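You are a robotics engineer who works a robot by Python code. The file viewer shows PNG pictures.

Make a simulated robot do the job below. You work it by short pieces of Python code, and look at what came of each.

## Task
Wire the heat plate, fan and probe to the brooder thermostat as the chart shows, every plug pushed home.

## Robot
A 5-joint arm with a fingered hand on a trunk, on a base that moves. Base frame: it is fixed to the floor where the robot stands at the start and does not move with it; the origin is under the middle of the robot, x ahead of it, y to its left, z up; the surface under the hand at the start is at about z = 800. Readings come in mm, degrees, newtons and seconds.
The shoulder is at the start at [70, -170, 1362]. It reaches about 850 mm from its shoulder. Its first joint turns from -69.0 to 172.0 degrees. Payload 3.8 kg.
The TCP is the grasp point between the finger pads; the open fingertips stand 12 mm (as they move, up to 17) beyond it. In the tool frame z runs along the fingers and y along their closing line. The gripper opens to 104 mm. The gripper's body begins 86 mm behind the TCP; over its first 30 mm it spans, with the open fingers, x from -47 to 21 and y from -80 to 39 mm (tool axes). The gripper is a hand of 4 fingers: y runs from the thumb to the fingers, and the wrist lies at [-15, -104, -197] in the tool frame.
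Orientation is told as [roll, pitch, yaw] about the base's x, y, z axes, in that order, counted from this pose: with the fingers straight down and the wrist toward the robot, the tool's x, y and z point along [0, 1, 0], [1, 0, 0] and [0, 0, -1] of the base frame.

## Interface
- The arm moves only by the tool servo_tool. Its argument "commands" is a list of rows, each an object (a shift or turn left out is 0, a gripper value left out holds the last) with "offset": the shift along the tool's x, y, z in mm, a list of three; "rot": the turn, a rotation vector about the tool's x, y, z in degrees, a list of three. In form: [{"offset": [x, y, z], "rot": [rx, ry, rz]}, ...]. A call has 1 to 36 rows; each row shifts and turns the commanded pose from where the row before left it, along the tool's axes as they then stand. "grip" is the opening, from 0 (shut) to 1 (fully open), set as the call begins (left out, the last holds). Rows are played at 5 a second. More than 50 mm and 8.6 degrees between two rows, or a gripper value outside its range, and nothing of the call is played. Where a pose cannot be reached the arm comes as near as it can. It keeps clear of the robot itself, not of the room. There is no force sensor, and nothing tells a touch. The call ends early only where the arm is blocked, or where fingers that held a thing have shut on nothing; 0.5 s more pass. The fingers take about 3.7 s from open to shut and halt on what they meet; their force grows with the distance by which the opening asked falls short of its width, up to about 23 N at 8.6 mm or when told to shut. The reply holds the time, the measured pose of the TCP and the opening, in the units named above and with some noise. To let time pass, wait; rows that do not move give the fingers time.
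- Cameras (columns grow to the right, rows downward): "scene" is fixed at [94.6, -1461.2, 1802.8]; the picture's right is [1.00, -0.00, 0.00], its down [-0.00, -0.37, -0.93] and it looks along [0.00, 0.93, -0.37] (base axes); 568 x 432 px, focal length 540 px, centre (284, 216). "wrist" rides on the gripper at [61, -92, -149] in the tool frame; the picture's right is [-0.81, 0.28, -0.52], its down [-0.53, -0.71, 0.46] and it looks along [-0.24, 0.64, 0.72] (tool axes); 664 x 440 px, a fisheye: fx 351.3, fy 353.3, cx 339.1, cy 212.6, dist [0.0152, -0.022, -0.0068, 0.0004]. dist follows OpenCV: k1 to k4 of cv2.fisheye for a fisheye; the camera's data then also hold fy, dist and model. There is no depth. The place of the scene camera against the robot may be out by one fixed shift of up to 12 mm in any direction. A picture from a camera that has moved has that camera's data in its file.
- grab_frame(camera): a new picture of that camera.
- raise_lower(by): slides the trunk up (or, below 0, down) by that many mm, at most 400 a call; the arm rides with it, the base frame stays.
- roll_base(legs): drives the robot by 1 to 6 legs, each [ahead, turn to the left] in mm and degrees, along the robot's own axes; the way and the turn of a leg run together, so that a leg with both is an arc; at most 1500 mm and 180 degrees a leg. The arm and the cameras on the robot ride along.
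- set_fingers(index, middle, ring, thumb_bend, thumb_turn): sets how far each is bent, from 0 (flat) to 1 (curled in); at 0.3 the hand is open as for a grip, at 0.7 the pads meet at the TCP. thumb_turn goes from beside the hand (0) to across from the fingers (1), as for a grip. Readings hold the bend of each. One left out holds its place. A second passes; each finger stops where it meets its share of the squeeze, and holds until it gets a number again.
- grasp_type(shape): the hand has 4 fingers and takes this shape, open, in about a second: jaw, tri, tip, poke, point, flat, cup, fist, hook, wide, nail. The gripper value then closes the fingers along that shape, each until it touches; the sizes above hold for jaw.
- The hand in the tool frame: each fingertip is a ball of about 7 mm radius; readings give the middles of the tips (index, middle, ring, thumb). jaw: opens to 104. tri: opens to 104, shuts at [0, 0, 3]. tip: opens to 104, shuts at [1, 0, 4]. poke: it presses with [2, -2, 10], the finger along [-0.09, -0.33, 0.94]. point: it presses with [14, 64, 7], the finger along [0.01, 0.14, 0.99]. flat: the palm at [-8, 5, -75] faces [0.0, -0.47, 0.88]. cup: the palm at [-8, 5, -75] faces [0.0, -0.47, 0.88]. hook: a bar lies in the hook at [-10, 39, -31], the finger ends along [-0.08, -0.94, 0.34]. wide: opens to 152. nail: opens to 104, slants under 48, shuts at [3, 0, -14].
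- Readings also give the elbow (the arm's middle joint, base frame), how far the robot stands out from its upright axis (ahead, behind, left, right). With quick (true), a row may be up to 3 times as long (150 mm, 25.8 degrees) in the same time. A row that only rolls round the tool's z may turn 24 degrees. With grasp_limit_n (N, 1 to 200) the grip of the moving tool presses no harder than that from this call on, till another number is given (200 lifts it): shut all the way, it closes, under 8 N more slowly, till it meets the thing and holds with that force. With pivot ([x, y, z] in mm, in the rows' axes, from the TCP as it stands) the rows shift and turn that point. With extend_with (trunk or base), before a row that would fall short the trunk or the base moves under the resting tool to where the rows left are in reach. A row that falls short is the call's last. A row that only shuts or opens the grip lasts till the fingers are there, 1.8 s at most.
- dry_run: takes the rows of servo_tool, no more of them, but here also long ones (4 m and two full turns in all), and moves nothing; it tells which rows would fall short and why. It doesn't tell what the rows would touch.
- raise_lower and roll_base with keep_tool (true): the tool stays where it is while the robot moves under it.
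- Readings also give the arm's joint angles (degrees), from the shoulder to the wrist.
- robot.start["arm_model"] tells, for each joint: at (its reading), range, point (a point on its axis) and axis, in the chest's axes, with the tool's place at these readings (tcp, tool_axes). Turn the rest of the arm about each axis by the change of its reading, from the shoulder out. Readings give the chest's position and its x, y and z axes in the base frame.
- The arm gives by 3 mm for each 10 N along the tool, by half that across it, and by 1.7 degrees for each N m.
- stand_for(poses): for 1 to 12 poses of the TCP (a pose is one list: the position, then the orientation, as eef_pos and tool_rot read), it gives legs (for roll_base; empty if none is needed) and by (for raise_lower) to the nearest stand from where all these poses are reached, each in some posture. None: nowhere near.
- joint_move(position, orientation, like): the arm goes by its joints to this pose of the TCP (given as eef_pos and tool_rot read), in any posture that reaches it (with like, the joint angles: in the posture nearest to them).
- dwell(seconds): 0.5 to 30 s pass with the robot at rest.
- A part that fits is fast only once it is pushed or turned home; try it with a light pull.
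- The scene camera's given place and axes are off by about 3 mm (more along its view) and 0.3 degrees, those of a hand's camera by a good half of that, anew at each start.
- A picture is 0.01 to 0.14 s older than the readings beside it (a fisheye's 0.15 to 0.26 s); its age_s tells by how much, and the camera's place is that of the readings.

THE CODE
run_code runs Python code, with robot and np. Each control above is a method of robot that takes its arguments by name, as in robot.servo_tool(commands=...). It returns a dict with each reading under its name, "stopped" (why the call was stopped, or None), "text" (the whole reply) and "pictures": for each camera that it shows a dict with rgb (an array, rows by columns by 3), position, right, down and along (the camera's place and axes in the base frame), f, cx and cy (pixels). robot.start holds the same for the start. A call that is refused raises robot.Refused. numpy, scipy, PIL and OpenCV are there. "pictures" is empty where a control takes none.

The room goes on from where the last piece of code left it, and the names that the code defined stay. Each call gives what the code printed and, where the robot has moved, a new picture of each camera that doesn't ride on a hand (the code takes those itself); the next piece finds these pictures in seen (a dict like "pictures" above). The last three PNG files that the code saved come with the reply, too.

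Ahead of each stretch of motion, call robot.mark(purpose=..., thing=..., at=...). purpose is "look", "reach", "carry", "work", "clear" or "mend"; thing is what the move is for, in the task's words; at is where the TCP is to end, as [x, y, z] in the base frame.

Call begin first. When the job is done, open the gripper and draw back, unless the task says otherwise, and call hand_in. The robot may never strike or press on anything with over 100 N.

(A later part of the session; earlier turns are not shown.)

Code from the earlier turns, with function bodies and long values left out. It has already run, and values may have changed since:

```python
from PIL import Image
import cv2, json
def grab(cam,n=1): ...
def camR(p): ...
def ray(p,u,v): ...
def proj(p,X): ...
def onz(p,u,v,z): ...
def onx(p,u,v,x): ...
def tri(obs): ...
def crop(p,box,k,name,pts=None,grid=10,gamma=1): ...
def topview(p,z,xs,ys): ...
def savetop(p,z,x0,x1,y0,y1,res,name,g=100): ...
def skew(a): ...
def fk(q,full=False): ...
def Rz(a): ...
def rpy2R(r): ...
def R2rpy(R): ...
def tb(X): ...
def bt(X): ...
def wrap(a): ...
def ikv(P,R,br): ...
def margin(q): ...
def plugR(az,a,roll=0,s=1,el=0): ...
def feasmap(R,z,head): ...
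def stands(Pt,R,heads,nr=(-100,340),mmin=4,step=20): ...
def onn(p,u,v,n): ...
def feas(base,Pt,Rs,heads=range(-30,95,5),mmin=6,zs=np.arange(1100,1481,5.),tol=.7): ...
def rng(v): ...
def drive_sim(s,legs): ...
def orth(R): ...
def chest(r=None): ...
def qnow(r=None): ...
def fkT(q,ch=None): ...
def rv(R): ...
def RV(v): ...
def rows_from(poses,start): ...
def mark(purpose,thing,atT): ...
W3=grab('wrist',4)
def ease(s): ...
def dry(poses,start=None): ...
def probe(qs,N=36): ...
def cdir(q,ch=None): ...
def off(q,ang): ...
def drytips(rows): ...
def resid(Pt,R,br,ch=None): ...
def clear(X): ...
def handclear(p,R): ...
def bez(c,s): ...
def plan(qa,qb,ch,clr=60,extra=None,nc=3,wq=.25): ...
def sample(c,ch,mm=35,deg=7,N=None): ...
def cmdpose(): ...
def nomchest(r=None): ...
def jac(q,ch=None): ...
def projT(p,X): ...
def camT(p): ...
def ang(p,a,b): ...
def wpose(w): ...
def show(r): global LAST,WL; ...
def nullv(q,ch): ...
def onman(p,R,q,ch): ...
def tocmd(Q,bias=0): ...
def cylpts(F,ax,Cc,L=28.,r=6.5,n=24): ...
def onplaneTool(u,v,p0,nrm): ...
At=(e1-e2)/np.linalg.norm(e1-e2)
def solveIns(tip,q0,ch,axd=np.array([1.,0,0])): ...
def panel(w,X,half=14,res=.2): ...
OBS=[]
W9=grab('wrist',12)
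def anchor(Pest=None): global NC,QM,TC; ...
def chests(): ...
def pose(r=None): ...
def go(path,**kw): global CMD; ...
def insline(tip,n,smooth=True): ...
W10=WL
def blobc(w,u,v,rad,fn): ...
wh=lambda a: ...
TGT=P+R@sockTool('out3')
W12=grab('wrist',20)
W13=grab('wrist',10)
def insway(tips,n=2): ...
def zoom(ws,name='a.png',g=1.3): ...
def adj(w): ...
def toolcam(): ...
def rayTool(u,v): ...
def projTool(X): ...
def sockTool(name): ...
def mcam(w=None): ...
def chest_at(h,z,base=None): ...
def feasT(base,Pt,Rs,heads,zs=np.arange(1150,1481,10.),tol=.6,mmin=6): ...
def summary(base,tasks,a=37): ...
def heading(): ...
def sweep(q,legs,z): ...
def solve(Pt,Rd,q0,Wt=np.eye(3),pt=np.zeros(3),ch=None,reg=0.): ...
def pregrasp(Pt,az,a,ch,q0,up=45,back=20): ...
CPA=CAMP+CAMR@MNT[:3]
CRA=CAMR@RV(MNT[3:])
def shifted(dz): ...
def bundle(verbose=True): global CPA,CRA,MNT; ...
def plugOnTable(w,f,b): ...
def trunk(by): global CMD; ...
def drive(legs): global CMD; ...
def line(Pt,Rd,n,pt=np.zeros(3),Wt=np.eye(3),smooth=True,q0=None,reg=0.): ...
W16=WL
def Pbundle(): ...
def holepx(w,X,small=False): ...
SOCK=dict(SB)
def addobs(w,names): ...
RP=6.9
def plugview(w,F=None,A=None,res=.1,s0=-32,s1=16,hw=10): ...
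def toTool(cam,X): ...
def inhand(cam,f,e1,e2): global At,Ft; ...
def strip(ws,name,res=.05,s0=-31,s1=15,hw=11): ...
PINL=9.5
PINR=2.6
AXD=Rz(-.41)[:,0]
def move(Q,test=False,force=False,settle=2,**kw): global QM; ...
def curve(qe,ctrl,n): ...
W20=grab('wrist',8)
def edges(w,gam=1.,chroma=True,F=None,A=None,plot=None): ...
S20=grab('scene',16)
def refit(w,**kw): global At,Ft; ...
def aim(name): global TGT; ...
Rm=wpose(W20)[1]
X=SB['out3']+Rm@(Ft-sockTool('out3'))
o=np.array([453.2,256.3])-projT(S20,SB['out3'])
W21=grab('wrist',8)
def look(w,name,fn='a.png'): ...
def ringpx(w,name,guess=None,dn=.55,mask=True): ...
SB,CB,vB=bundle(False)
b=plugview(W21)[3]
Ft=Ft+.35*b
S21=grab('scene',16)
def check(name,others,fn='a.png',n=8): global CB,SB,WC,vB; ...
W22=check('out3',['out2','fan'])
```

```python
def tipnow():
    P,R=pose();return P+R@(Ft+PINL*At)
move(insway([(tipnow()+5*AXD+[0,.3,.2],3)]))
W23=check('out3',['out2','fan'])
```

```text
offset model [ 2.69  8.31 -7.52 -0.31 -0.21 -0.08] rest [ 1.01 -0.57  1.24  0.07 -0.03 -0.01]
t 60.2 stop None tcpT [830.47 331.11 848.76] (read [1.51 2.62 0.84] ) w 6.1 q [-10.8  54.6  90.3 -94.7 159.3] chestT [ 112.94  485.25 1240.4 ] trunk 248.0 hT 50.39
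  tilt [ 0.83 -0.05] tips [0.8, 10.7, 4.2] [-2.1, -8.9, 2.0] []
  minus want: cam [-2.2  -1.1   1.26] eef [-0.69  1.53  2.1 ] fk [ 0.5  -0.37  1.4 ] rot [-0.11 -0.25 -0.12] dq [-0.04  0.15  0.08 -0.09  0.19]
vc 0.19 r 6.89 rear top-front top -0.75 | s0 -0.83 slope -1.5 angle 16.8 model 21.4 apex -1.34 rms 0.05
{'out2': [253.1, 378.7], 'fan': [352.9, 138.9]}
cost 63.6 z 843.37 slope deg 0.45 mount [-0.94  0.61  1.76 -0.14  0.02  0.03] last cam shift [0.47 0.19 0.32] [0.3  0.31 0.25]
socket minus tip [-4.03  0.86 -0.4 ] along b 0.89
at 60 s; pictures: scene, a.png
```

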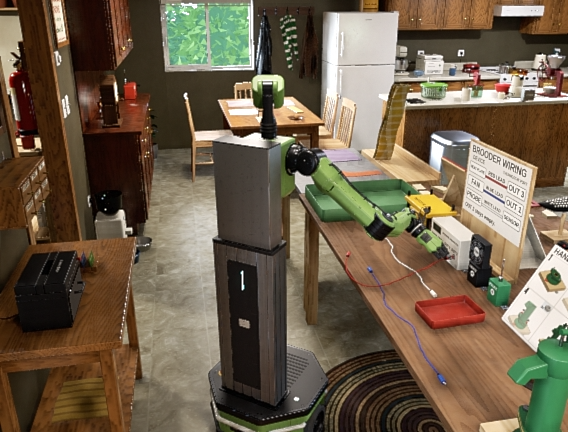

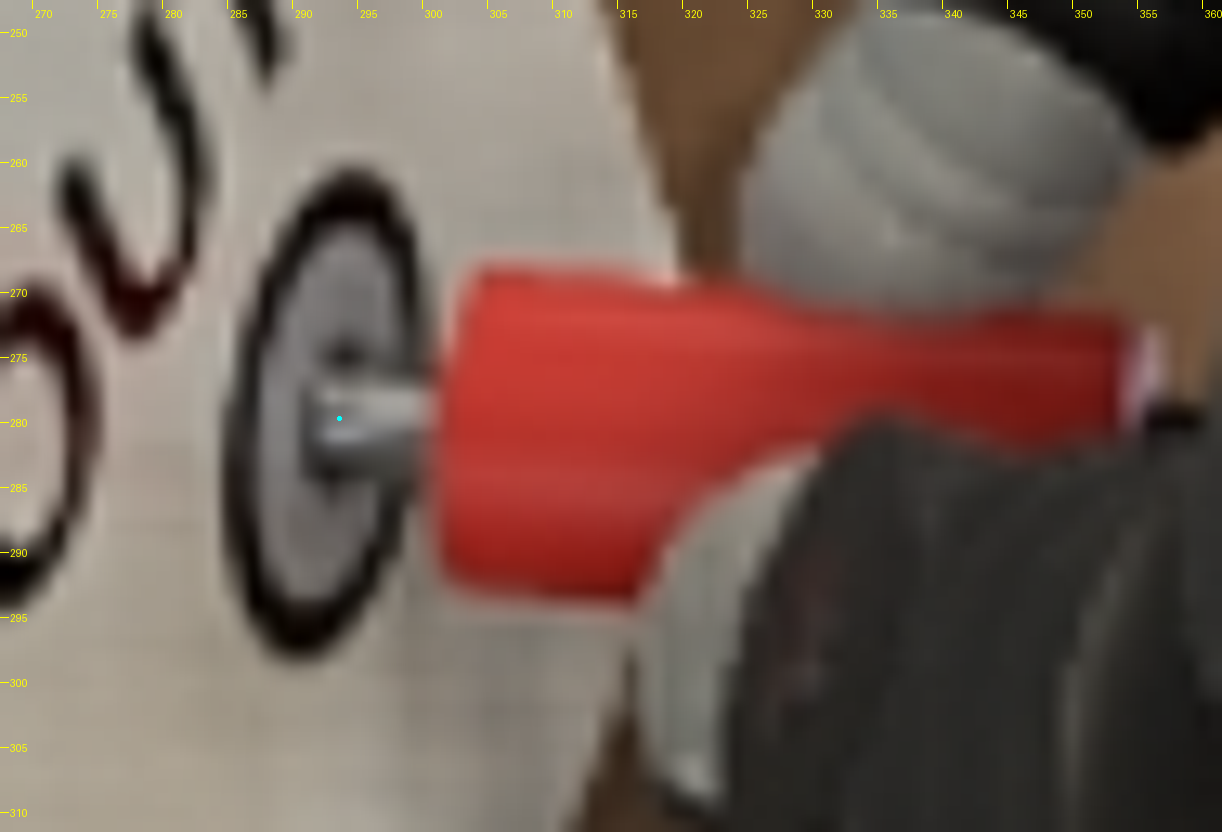

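```python
show(robot.dwell(seconds=0.5));print(np.degrees(chest()[1][2,:2]),LAST['fingertips'],LAST['bend'])
W24=check('out3',['out2','fan'])
def multi(ws,box,k,name,gamma=.8):
    ims=[]
    for w in ws: crop(w,box,k,'/tmp/t.png',gamma=gamma);ims.append(np.array(Image.open('/tmp/t.png')))
    Image.fromarray(np.hstack(ims)).save(name)
multi([W22,W24],(275,195,415,345),5,'b.png')
g0=cv2.cvtColor(W22['rgb'],cv2.COLOR_RGB2GRAY);
def track(w0,w1,pts,win=15):
    a,b_=[cv2.cvtColor(w['rgb'],cv2.COLOR_RGB2GRAY) for w in (w0,w1)];p=np.array(pts,np.float32)
    return (cv2.calcOpticalFlowPyrLK(a,b_,p,None,winSize=(win,win),maxLevel=1)[0]-p).round(1).tolist()
FP=[(337,249),(355,255),(350,228),(366,244),(332,283),(320,312),(380,335),(440,202)]
print(track(W22,W23,FP));print(track(W23,W24,FP));print(track(W10,W12,FP));print(track(W10,W13,FP))
```

```text
t 60.7 stop None tcpT [830.51 331.07 848.75] (read [1.59 2.75 0.85] ) w 6.8 q [-10.8  54.6  90.3 -94.8 159.3] chestT [ 112.94  485.25 1240.4 ] trunk 248.0 hT 50.4
[ 0.83 -0.05] [[0.8, 10.7, 4.2], [-7.5, -2.3, -59.5], [-25.0, -4.1, -66.4], [-1.0, -9.7, 1.8]] [0.66, 1.0, 1.0, 0.68, 1.0]
vc 0.18 r 6.90 rear top-front top -0.21 | s0 -0.91 slope -0.8 angle 15.6 model 21.4 apex -1.57 rms 0.05
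{'out2': [254.2, 378.6], 'fan': [352.9, 138.6]}
cost 66.2 z 843.41 slope deg 0.45 mount [-1.06  0.65  1.66 -0.13  0.04  0.04] last cam shift [0.74 0.38 0.26] [0.28 0.3  0.24]
socket minus tip [-4.39  0.76 -0.3 ] along b 0.75
[[-0.800000011920929, 0.5], [-0.5, 0.5], [-0.6000000238418579, -0.20000000298023224], [-0.30000001192092896, 0.20000000298023224], [2.799999952316284, -1.5], [3.5, -1.5], [-0.10000000149011612, -0.5], [-0.30000001192092896, 0.10000000149011612]]
[[0.800000011920929, -0.10000000149011612], [0.5, -0.0], [0.5, 0.4000000059604645], [0.30000001192092896, 0.30000001192092896], [-0.20000000298023224, 0.5], [0.30000001192092896, 0.4000000059604645], [0.5, -0.10000000149011612], [0.0, -0.10000000149011612]]
[[-0.699999988079071, -0.10000000149011612], [-0.800000011920929, -0.4000000059604645], [-0.6000000238418579, -1.7999999523162842], [-0.4000000059604645, -0.4000000059604645], [4.5, -1.399999976158142], [5.800000190734863, -2.299999952316284], [2.4000000953674316, 0.4000000059604645], [-0.5, 0.4000000059604645]]
[[-0.20000000298023224, 0.6000000238418579], [0.20000000298023224, 0.4000000059604645], [-0.10000000149011612, -0.10000000149011612], [0.0, 0.30000001192092896], [-0.10000000149011612, -2.4000000953674316], [-0.10000000149011612, -2.700000047683716], [-0.699999988079071, -0.10000000149011612], [0.10000000149011612, 0.10000000149011612]]
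at 61 s; pictures: scene, a.png, t.png, b.png
```

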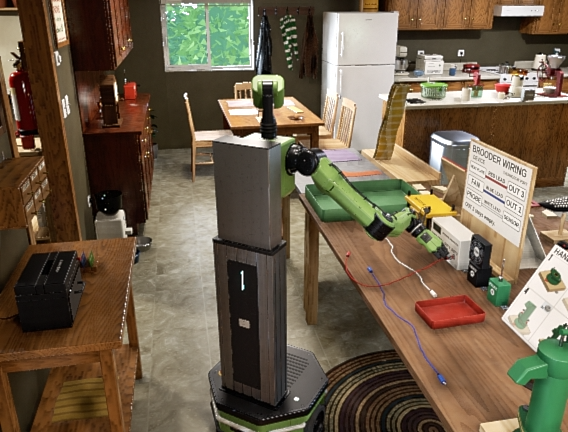

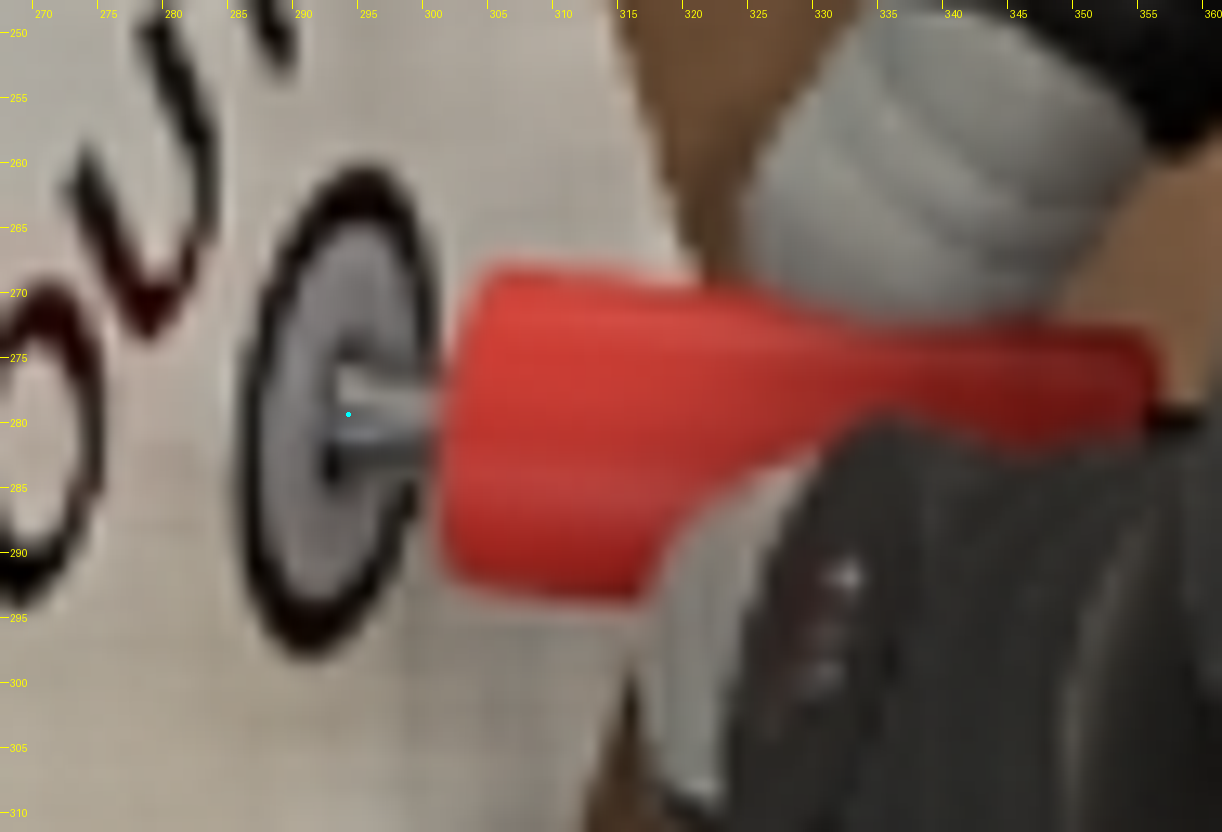

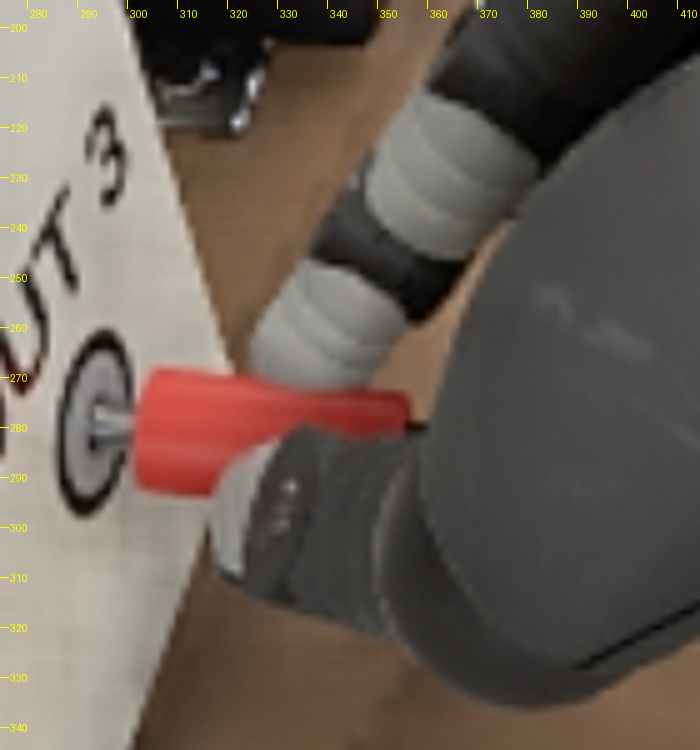

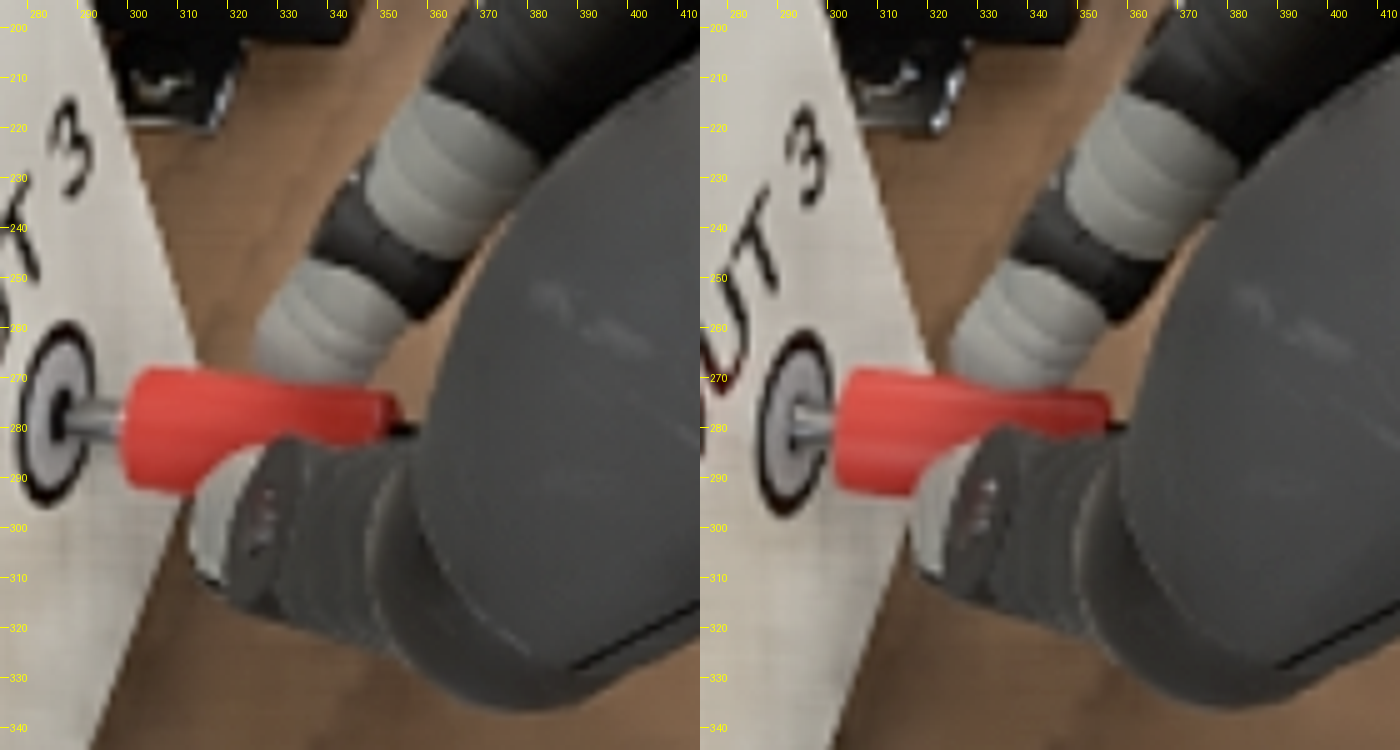

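```python
S24=grab('scene',24)
def scn(S,w,cb,F,A,name,box=(424,246,460,268),k=36):
    st=CPA+CRA@(camR(cb).T@(bt(SB['out3'])-cb['position']));Rm=wpose(w)[1];o=np.array([453.2,256.3])-projT(S,SB['out3'])
    pts=np.vstack([[F+A*s for s in (9.5,0,-28,-38,-60,-80)],[[.5,10.7,4]]])
    crop(S,box,k,name,pts=projT(S,SB['out3']+(pts-st)@Rm.T)+o,gamma=.75,grid=0);return np.array(Image.open(name))
i21=[i for i,(w,d) in enumerate(OBS) if w is W21][0]
Image.fromarray(np.vstack([scn(S21,W21,CB[i21],Ft,At,'/tmp/u.bmp',k=28),scn(S24,W24,CB[-1],Ft-1.5*At,At,'/tmp/u.bmp',k=28)])).save('a.png')
W24=grab('wrist',20)
ims=[np.clip(plugview(w,res=.04,s0=-36,s1=14,hw=9)[0]*1.25,0,255).astype(np.uint8) for w in (W20,W22,W24)]
Image.fromarray(np.vstack(ims)).save('b.png')
```

```text
at 61 s; pictures: a.png, b.png
```

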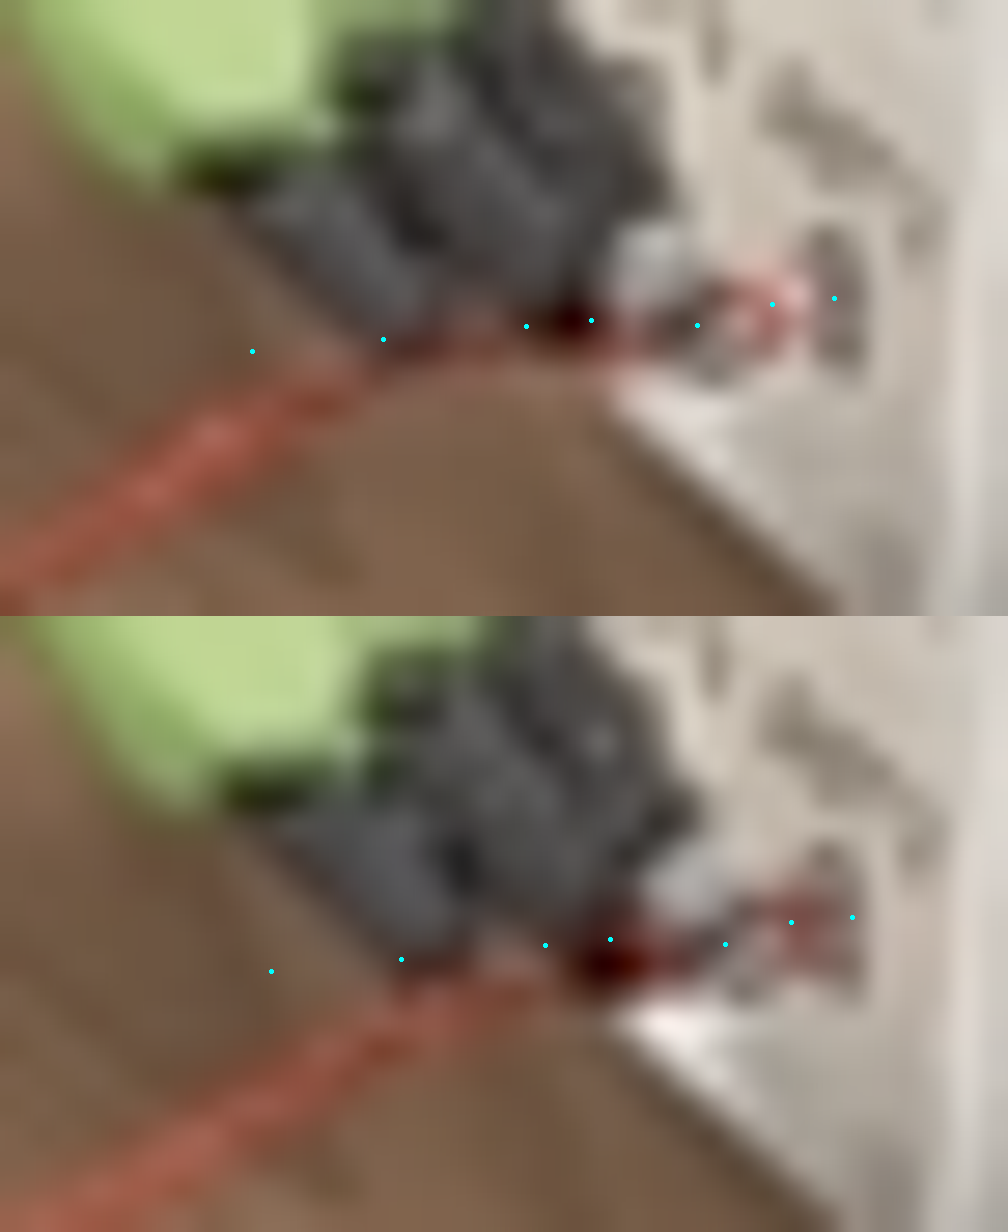

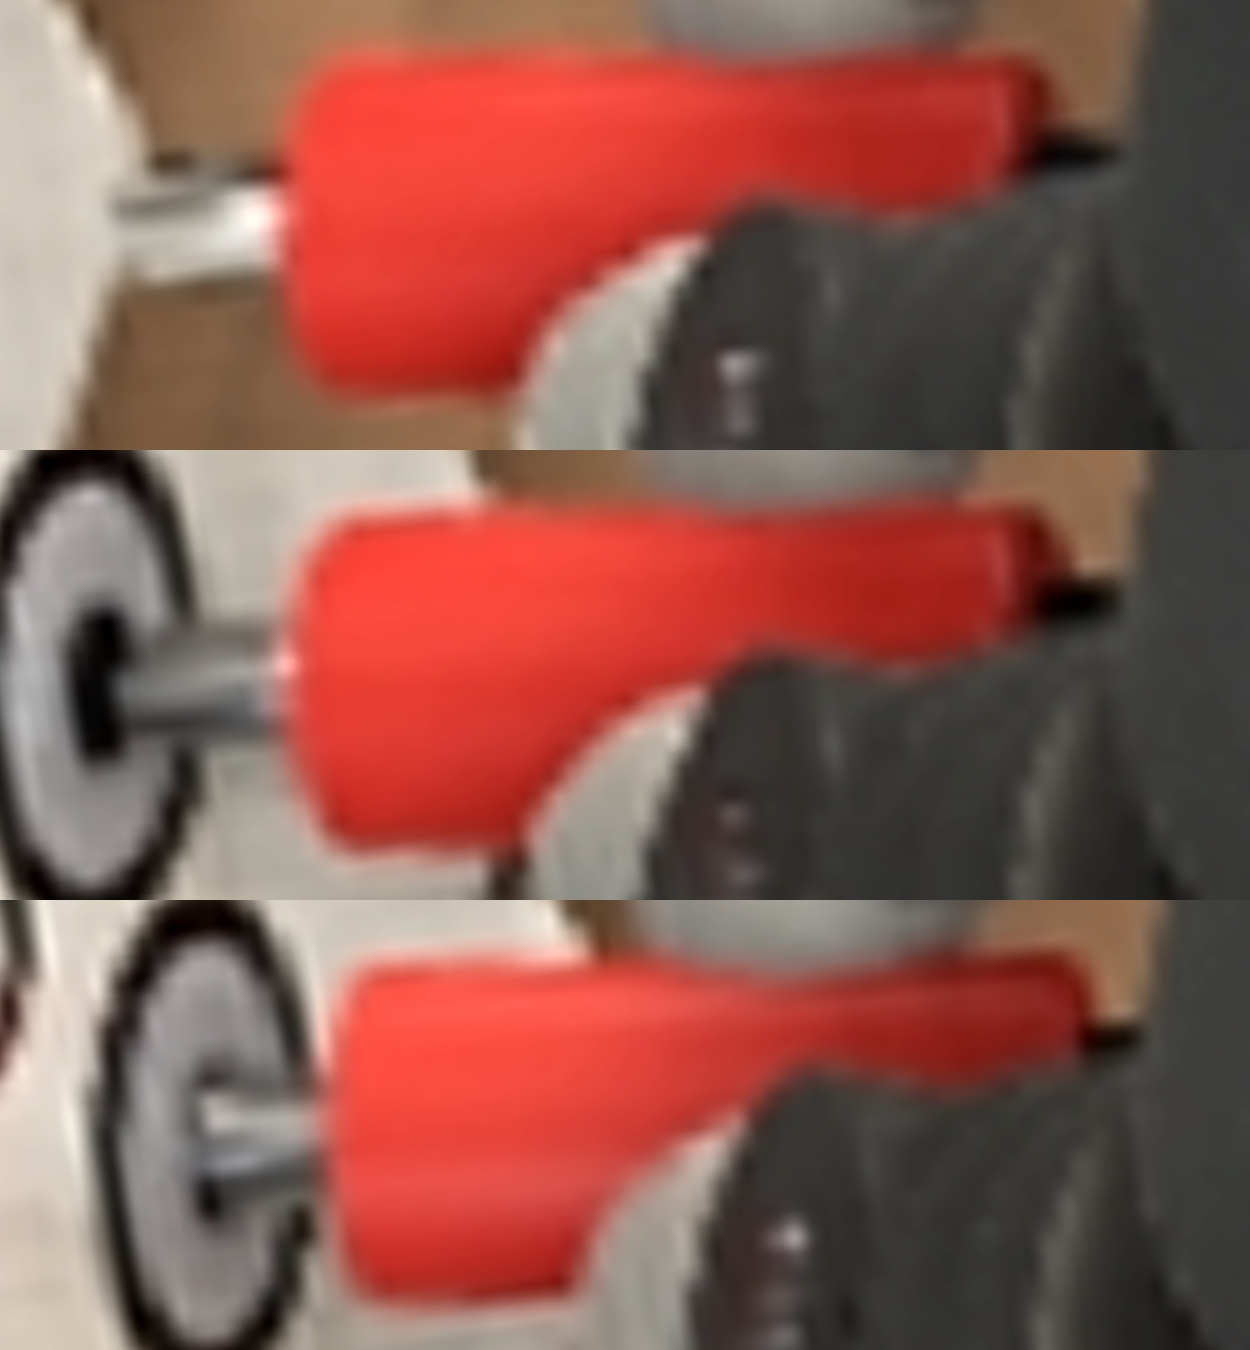

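```python
def seat(name,gap,dpitch=0.,dyaw=0.):
    """put the model plug's axis through the hole, front face `gap` before it; dpitch>0 turns the tip to the camera"""
    global Ft,At
    b=plugview(WC)[3];up=np.cross(At,b);up*=np.sign(up@(CPA-Ft))
    At=At+np.tan(np.radians(dpitch))*up+np.tan(np.radians(dyaw))*b;At/=np.linalg.norm(At);Ft=sockTool(name)-gap*At
Ft0,At0=Ft.copy(),At.copy()
seat('out3',5.7,7.5,.8);edges(W24);strip([W24],'b.png',res=.04);aim('out3')
Q=insline(TGT+(PINL-5.7+.3)*AXD,4);print(np.array(Q).round(1),handclear(*fkT(Q[-1],TC)))
```

```text
vc -0.40 r 6.89 rear top-front top -0.11 | s0 -0.16 slope -0.1 angle 15.3 model 13.6 apex 0.04 rms 0.05
socket minus tip [-3.77 -0.29 -0.4 ] axis [-0.48  4.71  5.99]
[[  -9.1   53.9   89.3  -96.1  157.5]
 [  -6.8   53.1   88.   -98.1  155.1]
 [  -4.5   52.3   86.5  -99.9  153. ]
 [  -2.9   51.9   85.4 -101.1  151.6]] [  8.53  40.59  40.04  38.59  62.6  106.71  55.19]
at 61 s; pictures: b.png
```

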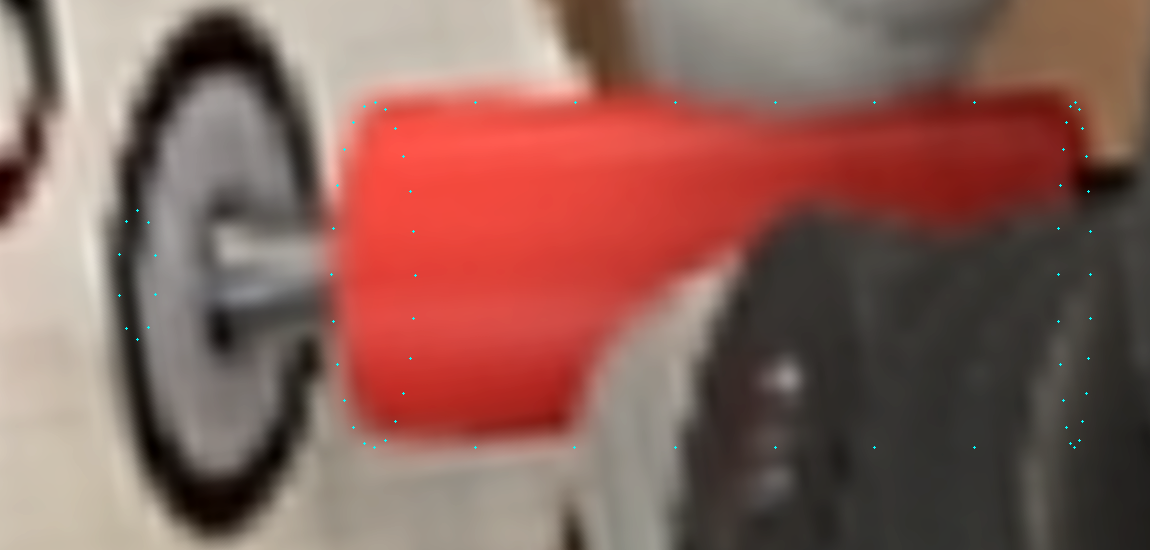

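```python
move(insline(TGT+(PINL-5.7+1.5)*AXD+[0,-.2,.15],5))
W25=check('out3',['out2','fan']);strip([W25],'b.png',res=.04)
```

```text
offset model [ 2.9   8.37 -7.54 -0.32 -0.21 -0.09] rest [ 1.01 -0.57  1.24  0.07 -0.03 -0.01]
t 62.1 stop None tcpT [833.98 334.22 852.06] (read [0.55 1.04 0.14] ) w 6.2 q [  -2.6   51.9   85.1 -101.2  151.6] chestT [ 112.47  485.45 1240.4 ] trunk 248.0 hT 50.41
  tilt [ 0.84 -0.07] tips [0.8, 10.7, 4.2] [-1.1, -9.5, 2.3] []
  minus want: cam [-0.93 -0.13  1.92] eef [-0.38  0.91  2.06] fk [ 0.01 -0.55  0.94] rot [-0.13 -0.25 -0.42] dq [ 0.13  0.03 -0.05 -0.28  0.16]
vc -0.58 r 6.93 rear top-front top 0.10 | s0 -0.54 slope 0.4 angle 20.3 model 13.6 apex 0.24 rms 0.07
{'out2': [266.4, 379.5], 'fan': [342.7, 148.6]}
cost 378.8 z 843.34 slope deg 0.52 mount [-0.52  0.42  2.02 -0.15 -0.08  0.12] last cam shift [-1.35  1.84  3.49] [0.27 0.32 0.25]
socket minus tip [-4.35 -2.48 -4.14] along b 0.33
at 62 s; pictures: scene, a.png, b.png
```

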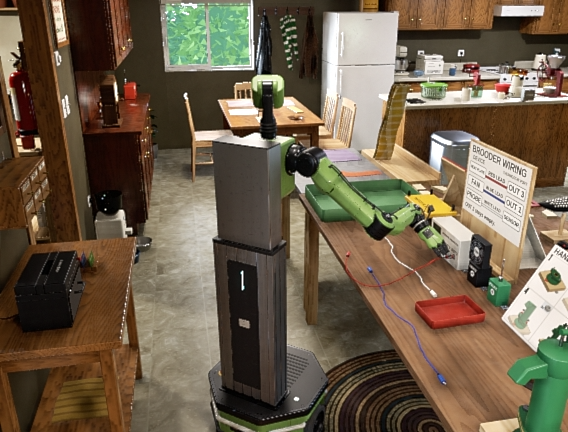

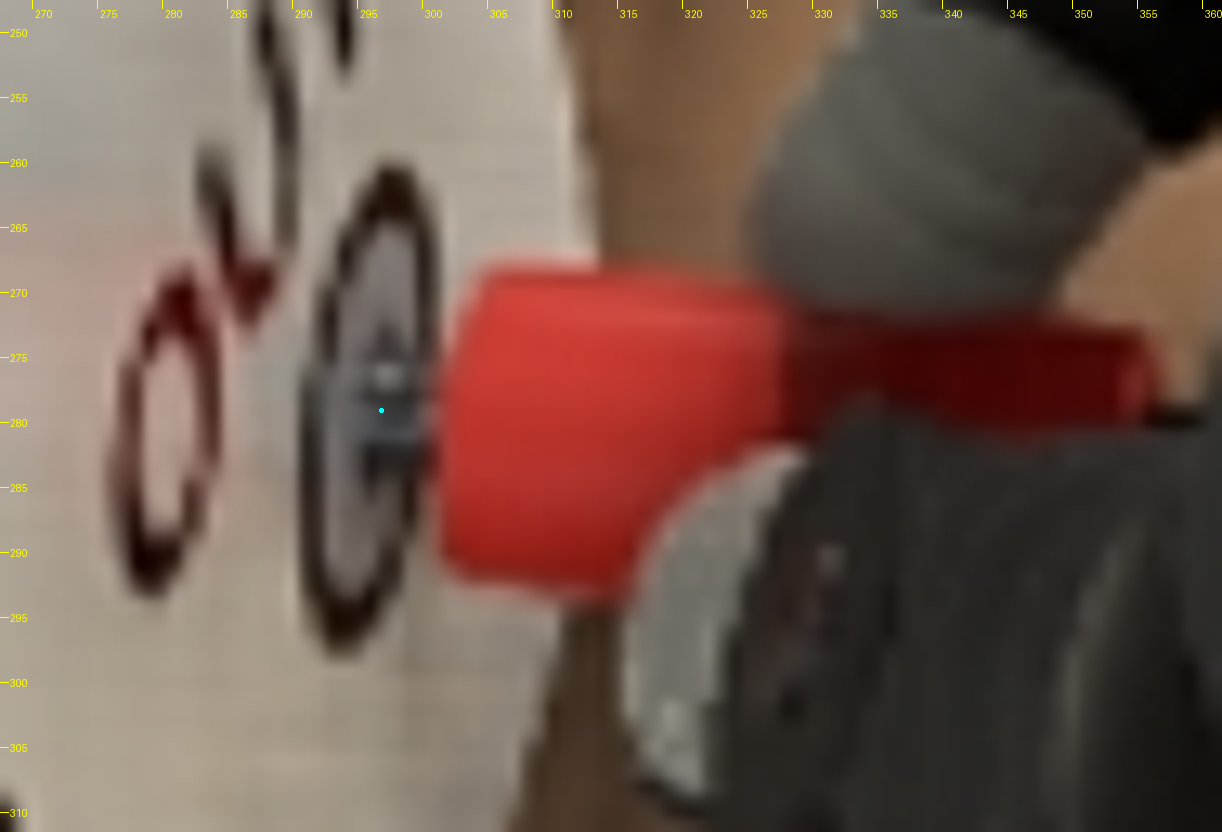

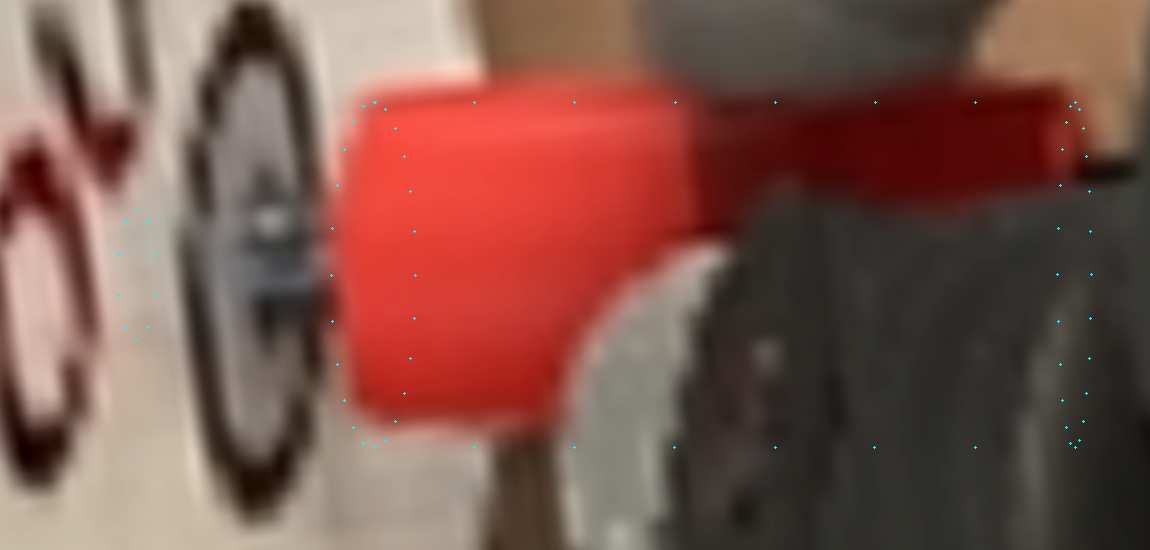

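```python
OBS.pop();SB,CB,vB=bundle(False)
move(insway([(tipnow()+3*AXD,3)]))
W26=check('out3',['out2']);strip([W26],'b.png',res=.04)
```

```text
cost 66.2 z 843.41 slope deg 0.45 mount [-1.06  0.65  1.66 -0.13  0.04  0.04] last cam shift [0.74 0.38 0.26] [0.28 0.3  0.24]
  offset model [ 4.78  9.74 -6.92 -0.38 -0.16 -0.11] rest [ 0.96 -0.54  1.18  0.07 -0.03 -0.01]
t 63.2 stop None tcpT [833.75 334.71 852.23] (read [ 1.29 -0.46 -1.03] ) w 6.2 q [  -2.5   51.9   84.7 -100.8  151.4] chestT [ 111.18  487.14 1241.7 ] trunk 248.0 hT 50.4
  tilt [ 0.85 -0.1 ] tips [0.8, 10.7, 4.2] [-1.1, -9.5, 2.3] []
  minus want: cam [-4.16  0.4   2.08] eef [-2.87 -0.06  1.05] fk [-1.71 -1.23  0.12] rot [-0.17 -0.14 -0.29] dq [-0.29  0.06  0.27 -0.37  0.27]
vc -0.55 r 7.00 rear top-front top 0.24 | s0 -0.41 slope 0.4 angle 16.2 model 13.6 apex -0.10 rms 0.06
{'out2': [267.3, 380.7]}
cost 68.5 z 843.36 slope deg 0.47 mount [-1.09  0.68  1.78 -0.14  0.03  0.04] last cam shift [ 0.16 -0.64 -0.65] [0.29 0.32 0.33]
socket minus tip [-5.68 -0.14 -0.08] along b -0.13
at 63 s; pictures: scene, a.png, b.png
```

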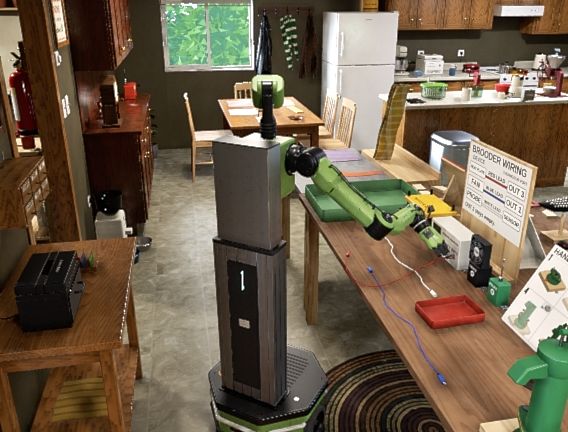

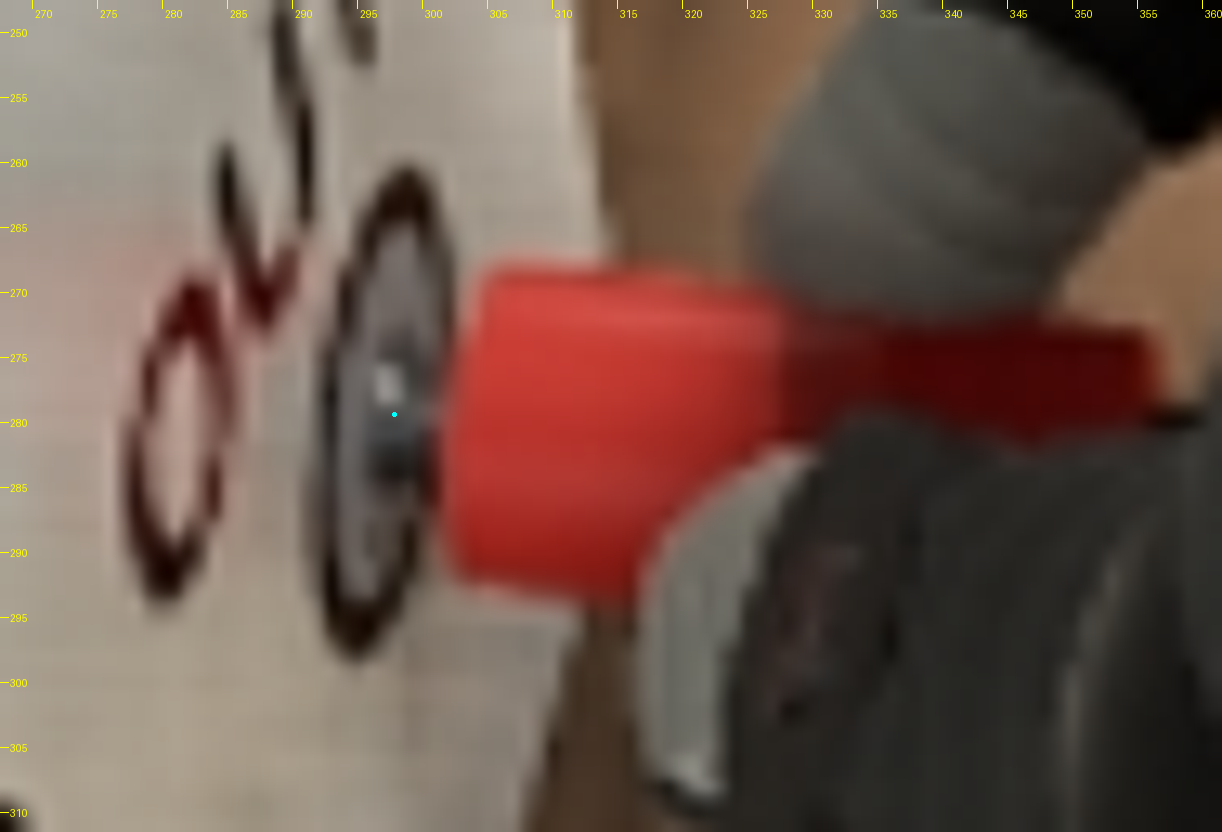

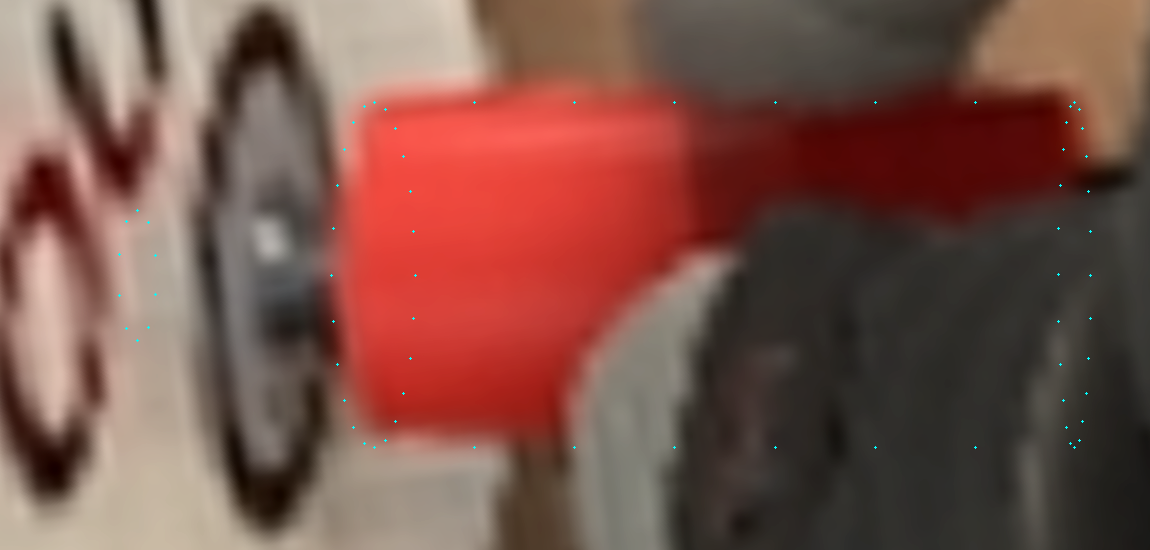

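```python
move(insway([(tipnow()+4*AXD,3)]))
W27=check('out3',['out2']);strip([W27],'b.png',res=.04)
```

```text
offset model [ 4.93  9.73 -6.9  -0.39 -0.15 -0.11] rest [ 0.96 -0.54  1.18  0.07 -0.03 -0.01]
t 64.3 stop None tcpT [837.68 334.47 852.89] (read [ 1.18 -0.48 -1.69] ) w 6.2 q [  -1.4   51.8   83.6 -100.4  150.7] chestT [ 111.34  486.9  1241.7 ] trunk 248.0 hT 50.4
  tilt [ 0.85 -0.08] tips [0.8, 10.7, 4.2] [-1.1, -9.5, 2.3] []
  minus want: cam [-4.23  0.23  2.74] eef [-3.05 -0.26  1.05] fk [-1.15 -0.34  1.15] rot [-0.09  0.07 -0.29] dq [ 0.11  0.01  0.14 -0.63 -0.01]
vc -0.59 r 6.89 rear top-front top 0.16 | s0 -0.18 slope 0.4 angle 16.7 model 13.6 apex 0.18 rms 0.08
{'out2': [276.9, 381.6]}
code62:14: RuntimeWarning: Mean of empty slice.
  def samp(c,r): t_,z_=pts(c,r);return map_coordinates(g,[(16-z_)/.2,(16-t_)/.2],order=1)[ok].mean()
cost 68.9 z 843.45 slope deg 0.47 mount [-1.09  0.67  1.7  -0.14  0.04  0.05] last cam shift [ 0.37  0.33 -0.27] [0.27 0.31 0.33]
socket minus tip [-9.85 -0.91 -0.92] along b -0.3
at 64 s; pictures: scene, a.png, b.png
```

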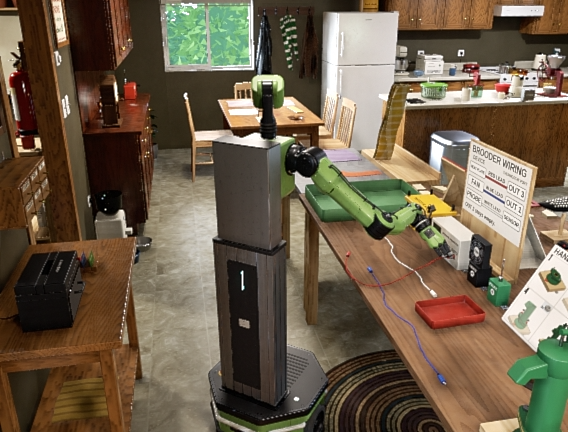

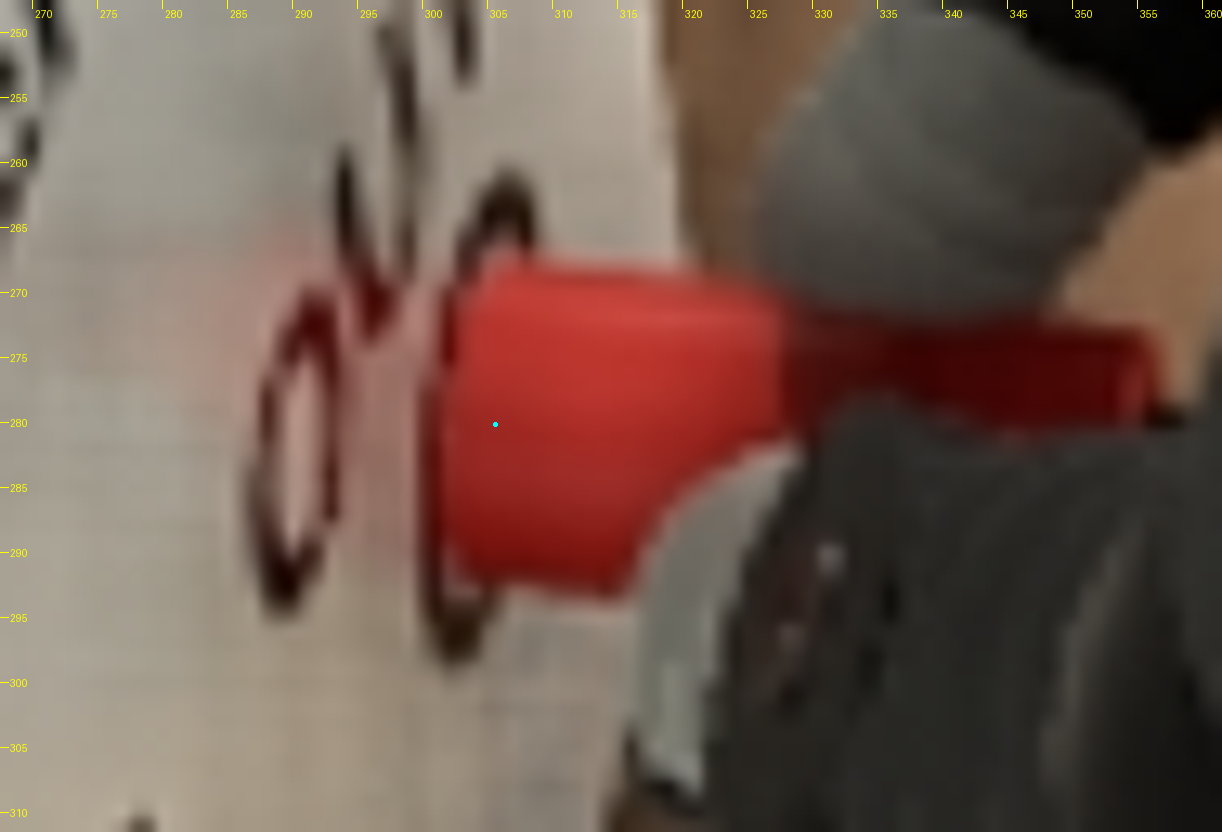

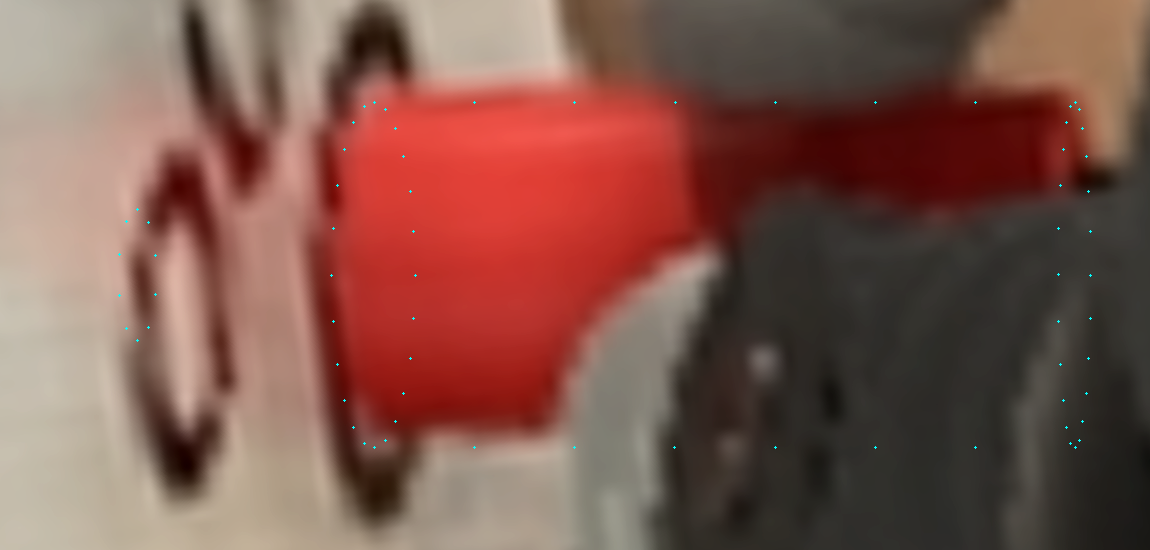

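```python
OBS.pop();SB,CB,vB=bundle(False)
move(insway([(tipnow()+2.5*AXD,2)]));W28=grab('wrist',4)
mark('work','try red plug in OUT 3 with a light pull',pose()[0]-[9,0,0])
move(insway([(tipnow()-10*AXD,4)]));W29=grab('wrist',4)
strip([W27,W28,W29],'a.png',res=.065)
```

```text
cost 68.5 z 843.36 slope deg 0.47 mount [-1.09  0.68  1.78 -0.14  0.03  0.04] last cam shift [ 0.16 -0.64 -0.65] [0.29 0.32 0.33]
  offset model [ 5.14  9.73 -6.88 -0.39 -0.15 -0.11] rest [ 0.96 -0.54  1.17  0.07 -0.03 -0.01]
t 65.2 stop None tcpT [839.42 334.88 853.24] (read [ 0.48  0.22 -1.24] ) w 6.2 q [  -1.    51.7   83.  -100.2  150.3] chestT [ 110.41  485.86 1241.5 ] trunk 248.0 hT 50.4
  tilt [ 0.88 -0.13] tips [0.8, 10.7, 4.2] [-2.6, -9.3, 2.0] []
  minus want: cam [-4.99  0.68  3.09] eef [-4.51  0.9   1.84] fk [-2.35 -0.74  0.36] rot [-0.22  0.25 -0.46] dq [ 0.07 -0.06  0.15 -0.84 -0.15]
  offset model [ 5.27  9.72 -6.86 -0.39 -0.15 -0.11] rest [ 0.96 -0.54  1.17  0.07 -0.03 -0.01]
t 66.5 stop None tcpT [836.89 335.6  850.72] (read [ 0.15 -0.03 -0.12] ) w 6.2 q [  -2.5   51.9   84.9 -100.8  151.3] chestT [ 115.61  486.34 1241.  ] trunk 248.0 hT 50.43
  tilt [0.78 0.01] tips [0.8, 10.7, 4.2] [2.1, -9.9, 2.4] []
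  minus want: cam [2.48 1.24 0.58] eef [2.63 1.22 0.46] fk [ 1.83 -0.06  0.59] rot [ 0.07 -0.04 -0.08] dq [ 0.31  0.03 -0.37  0.2  -0.19]
at 67 s; pictures: scene, a.png
```

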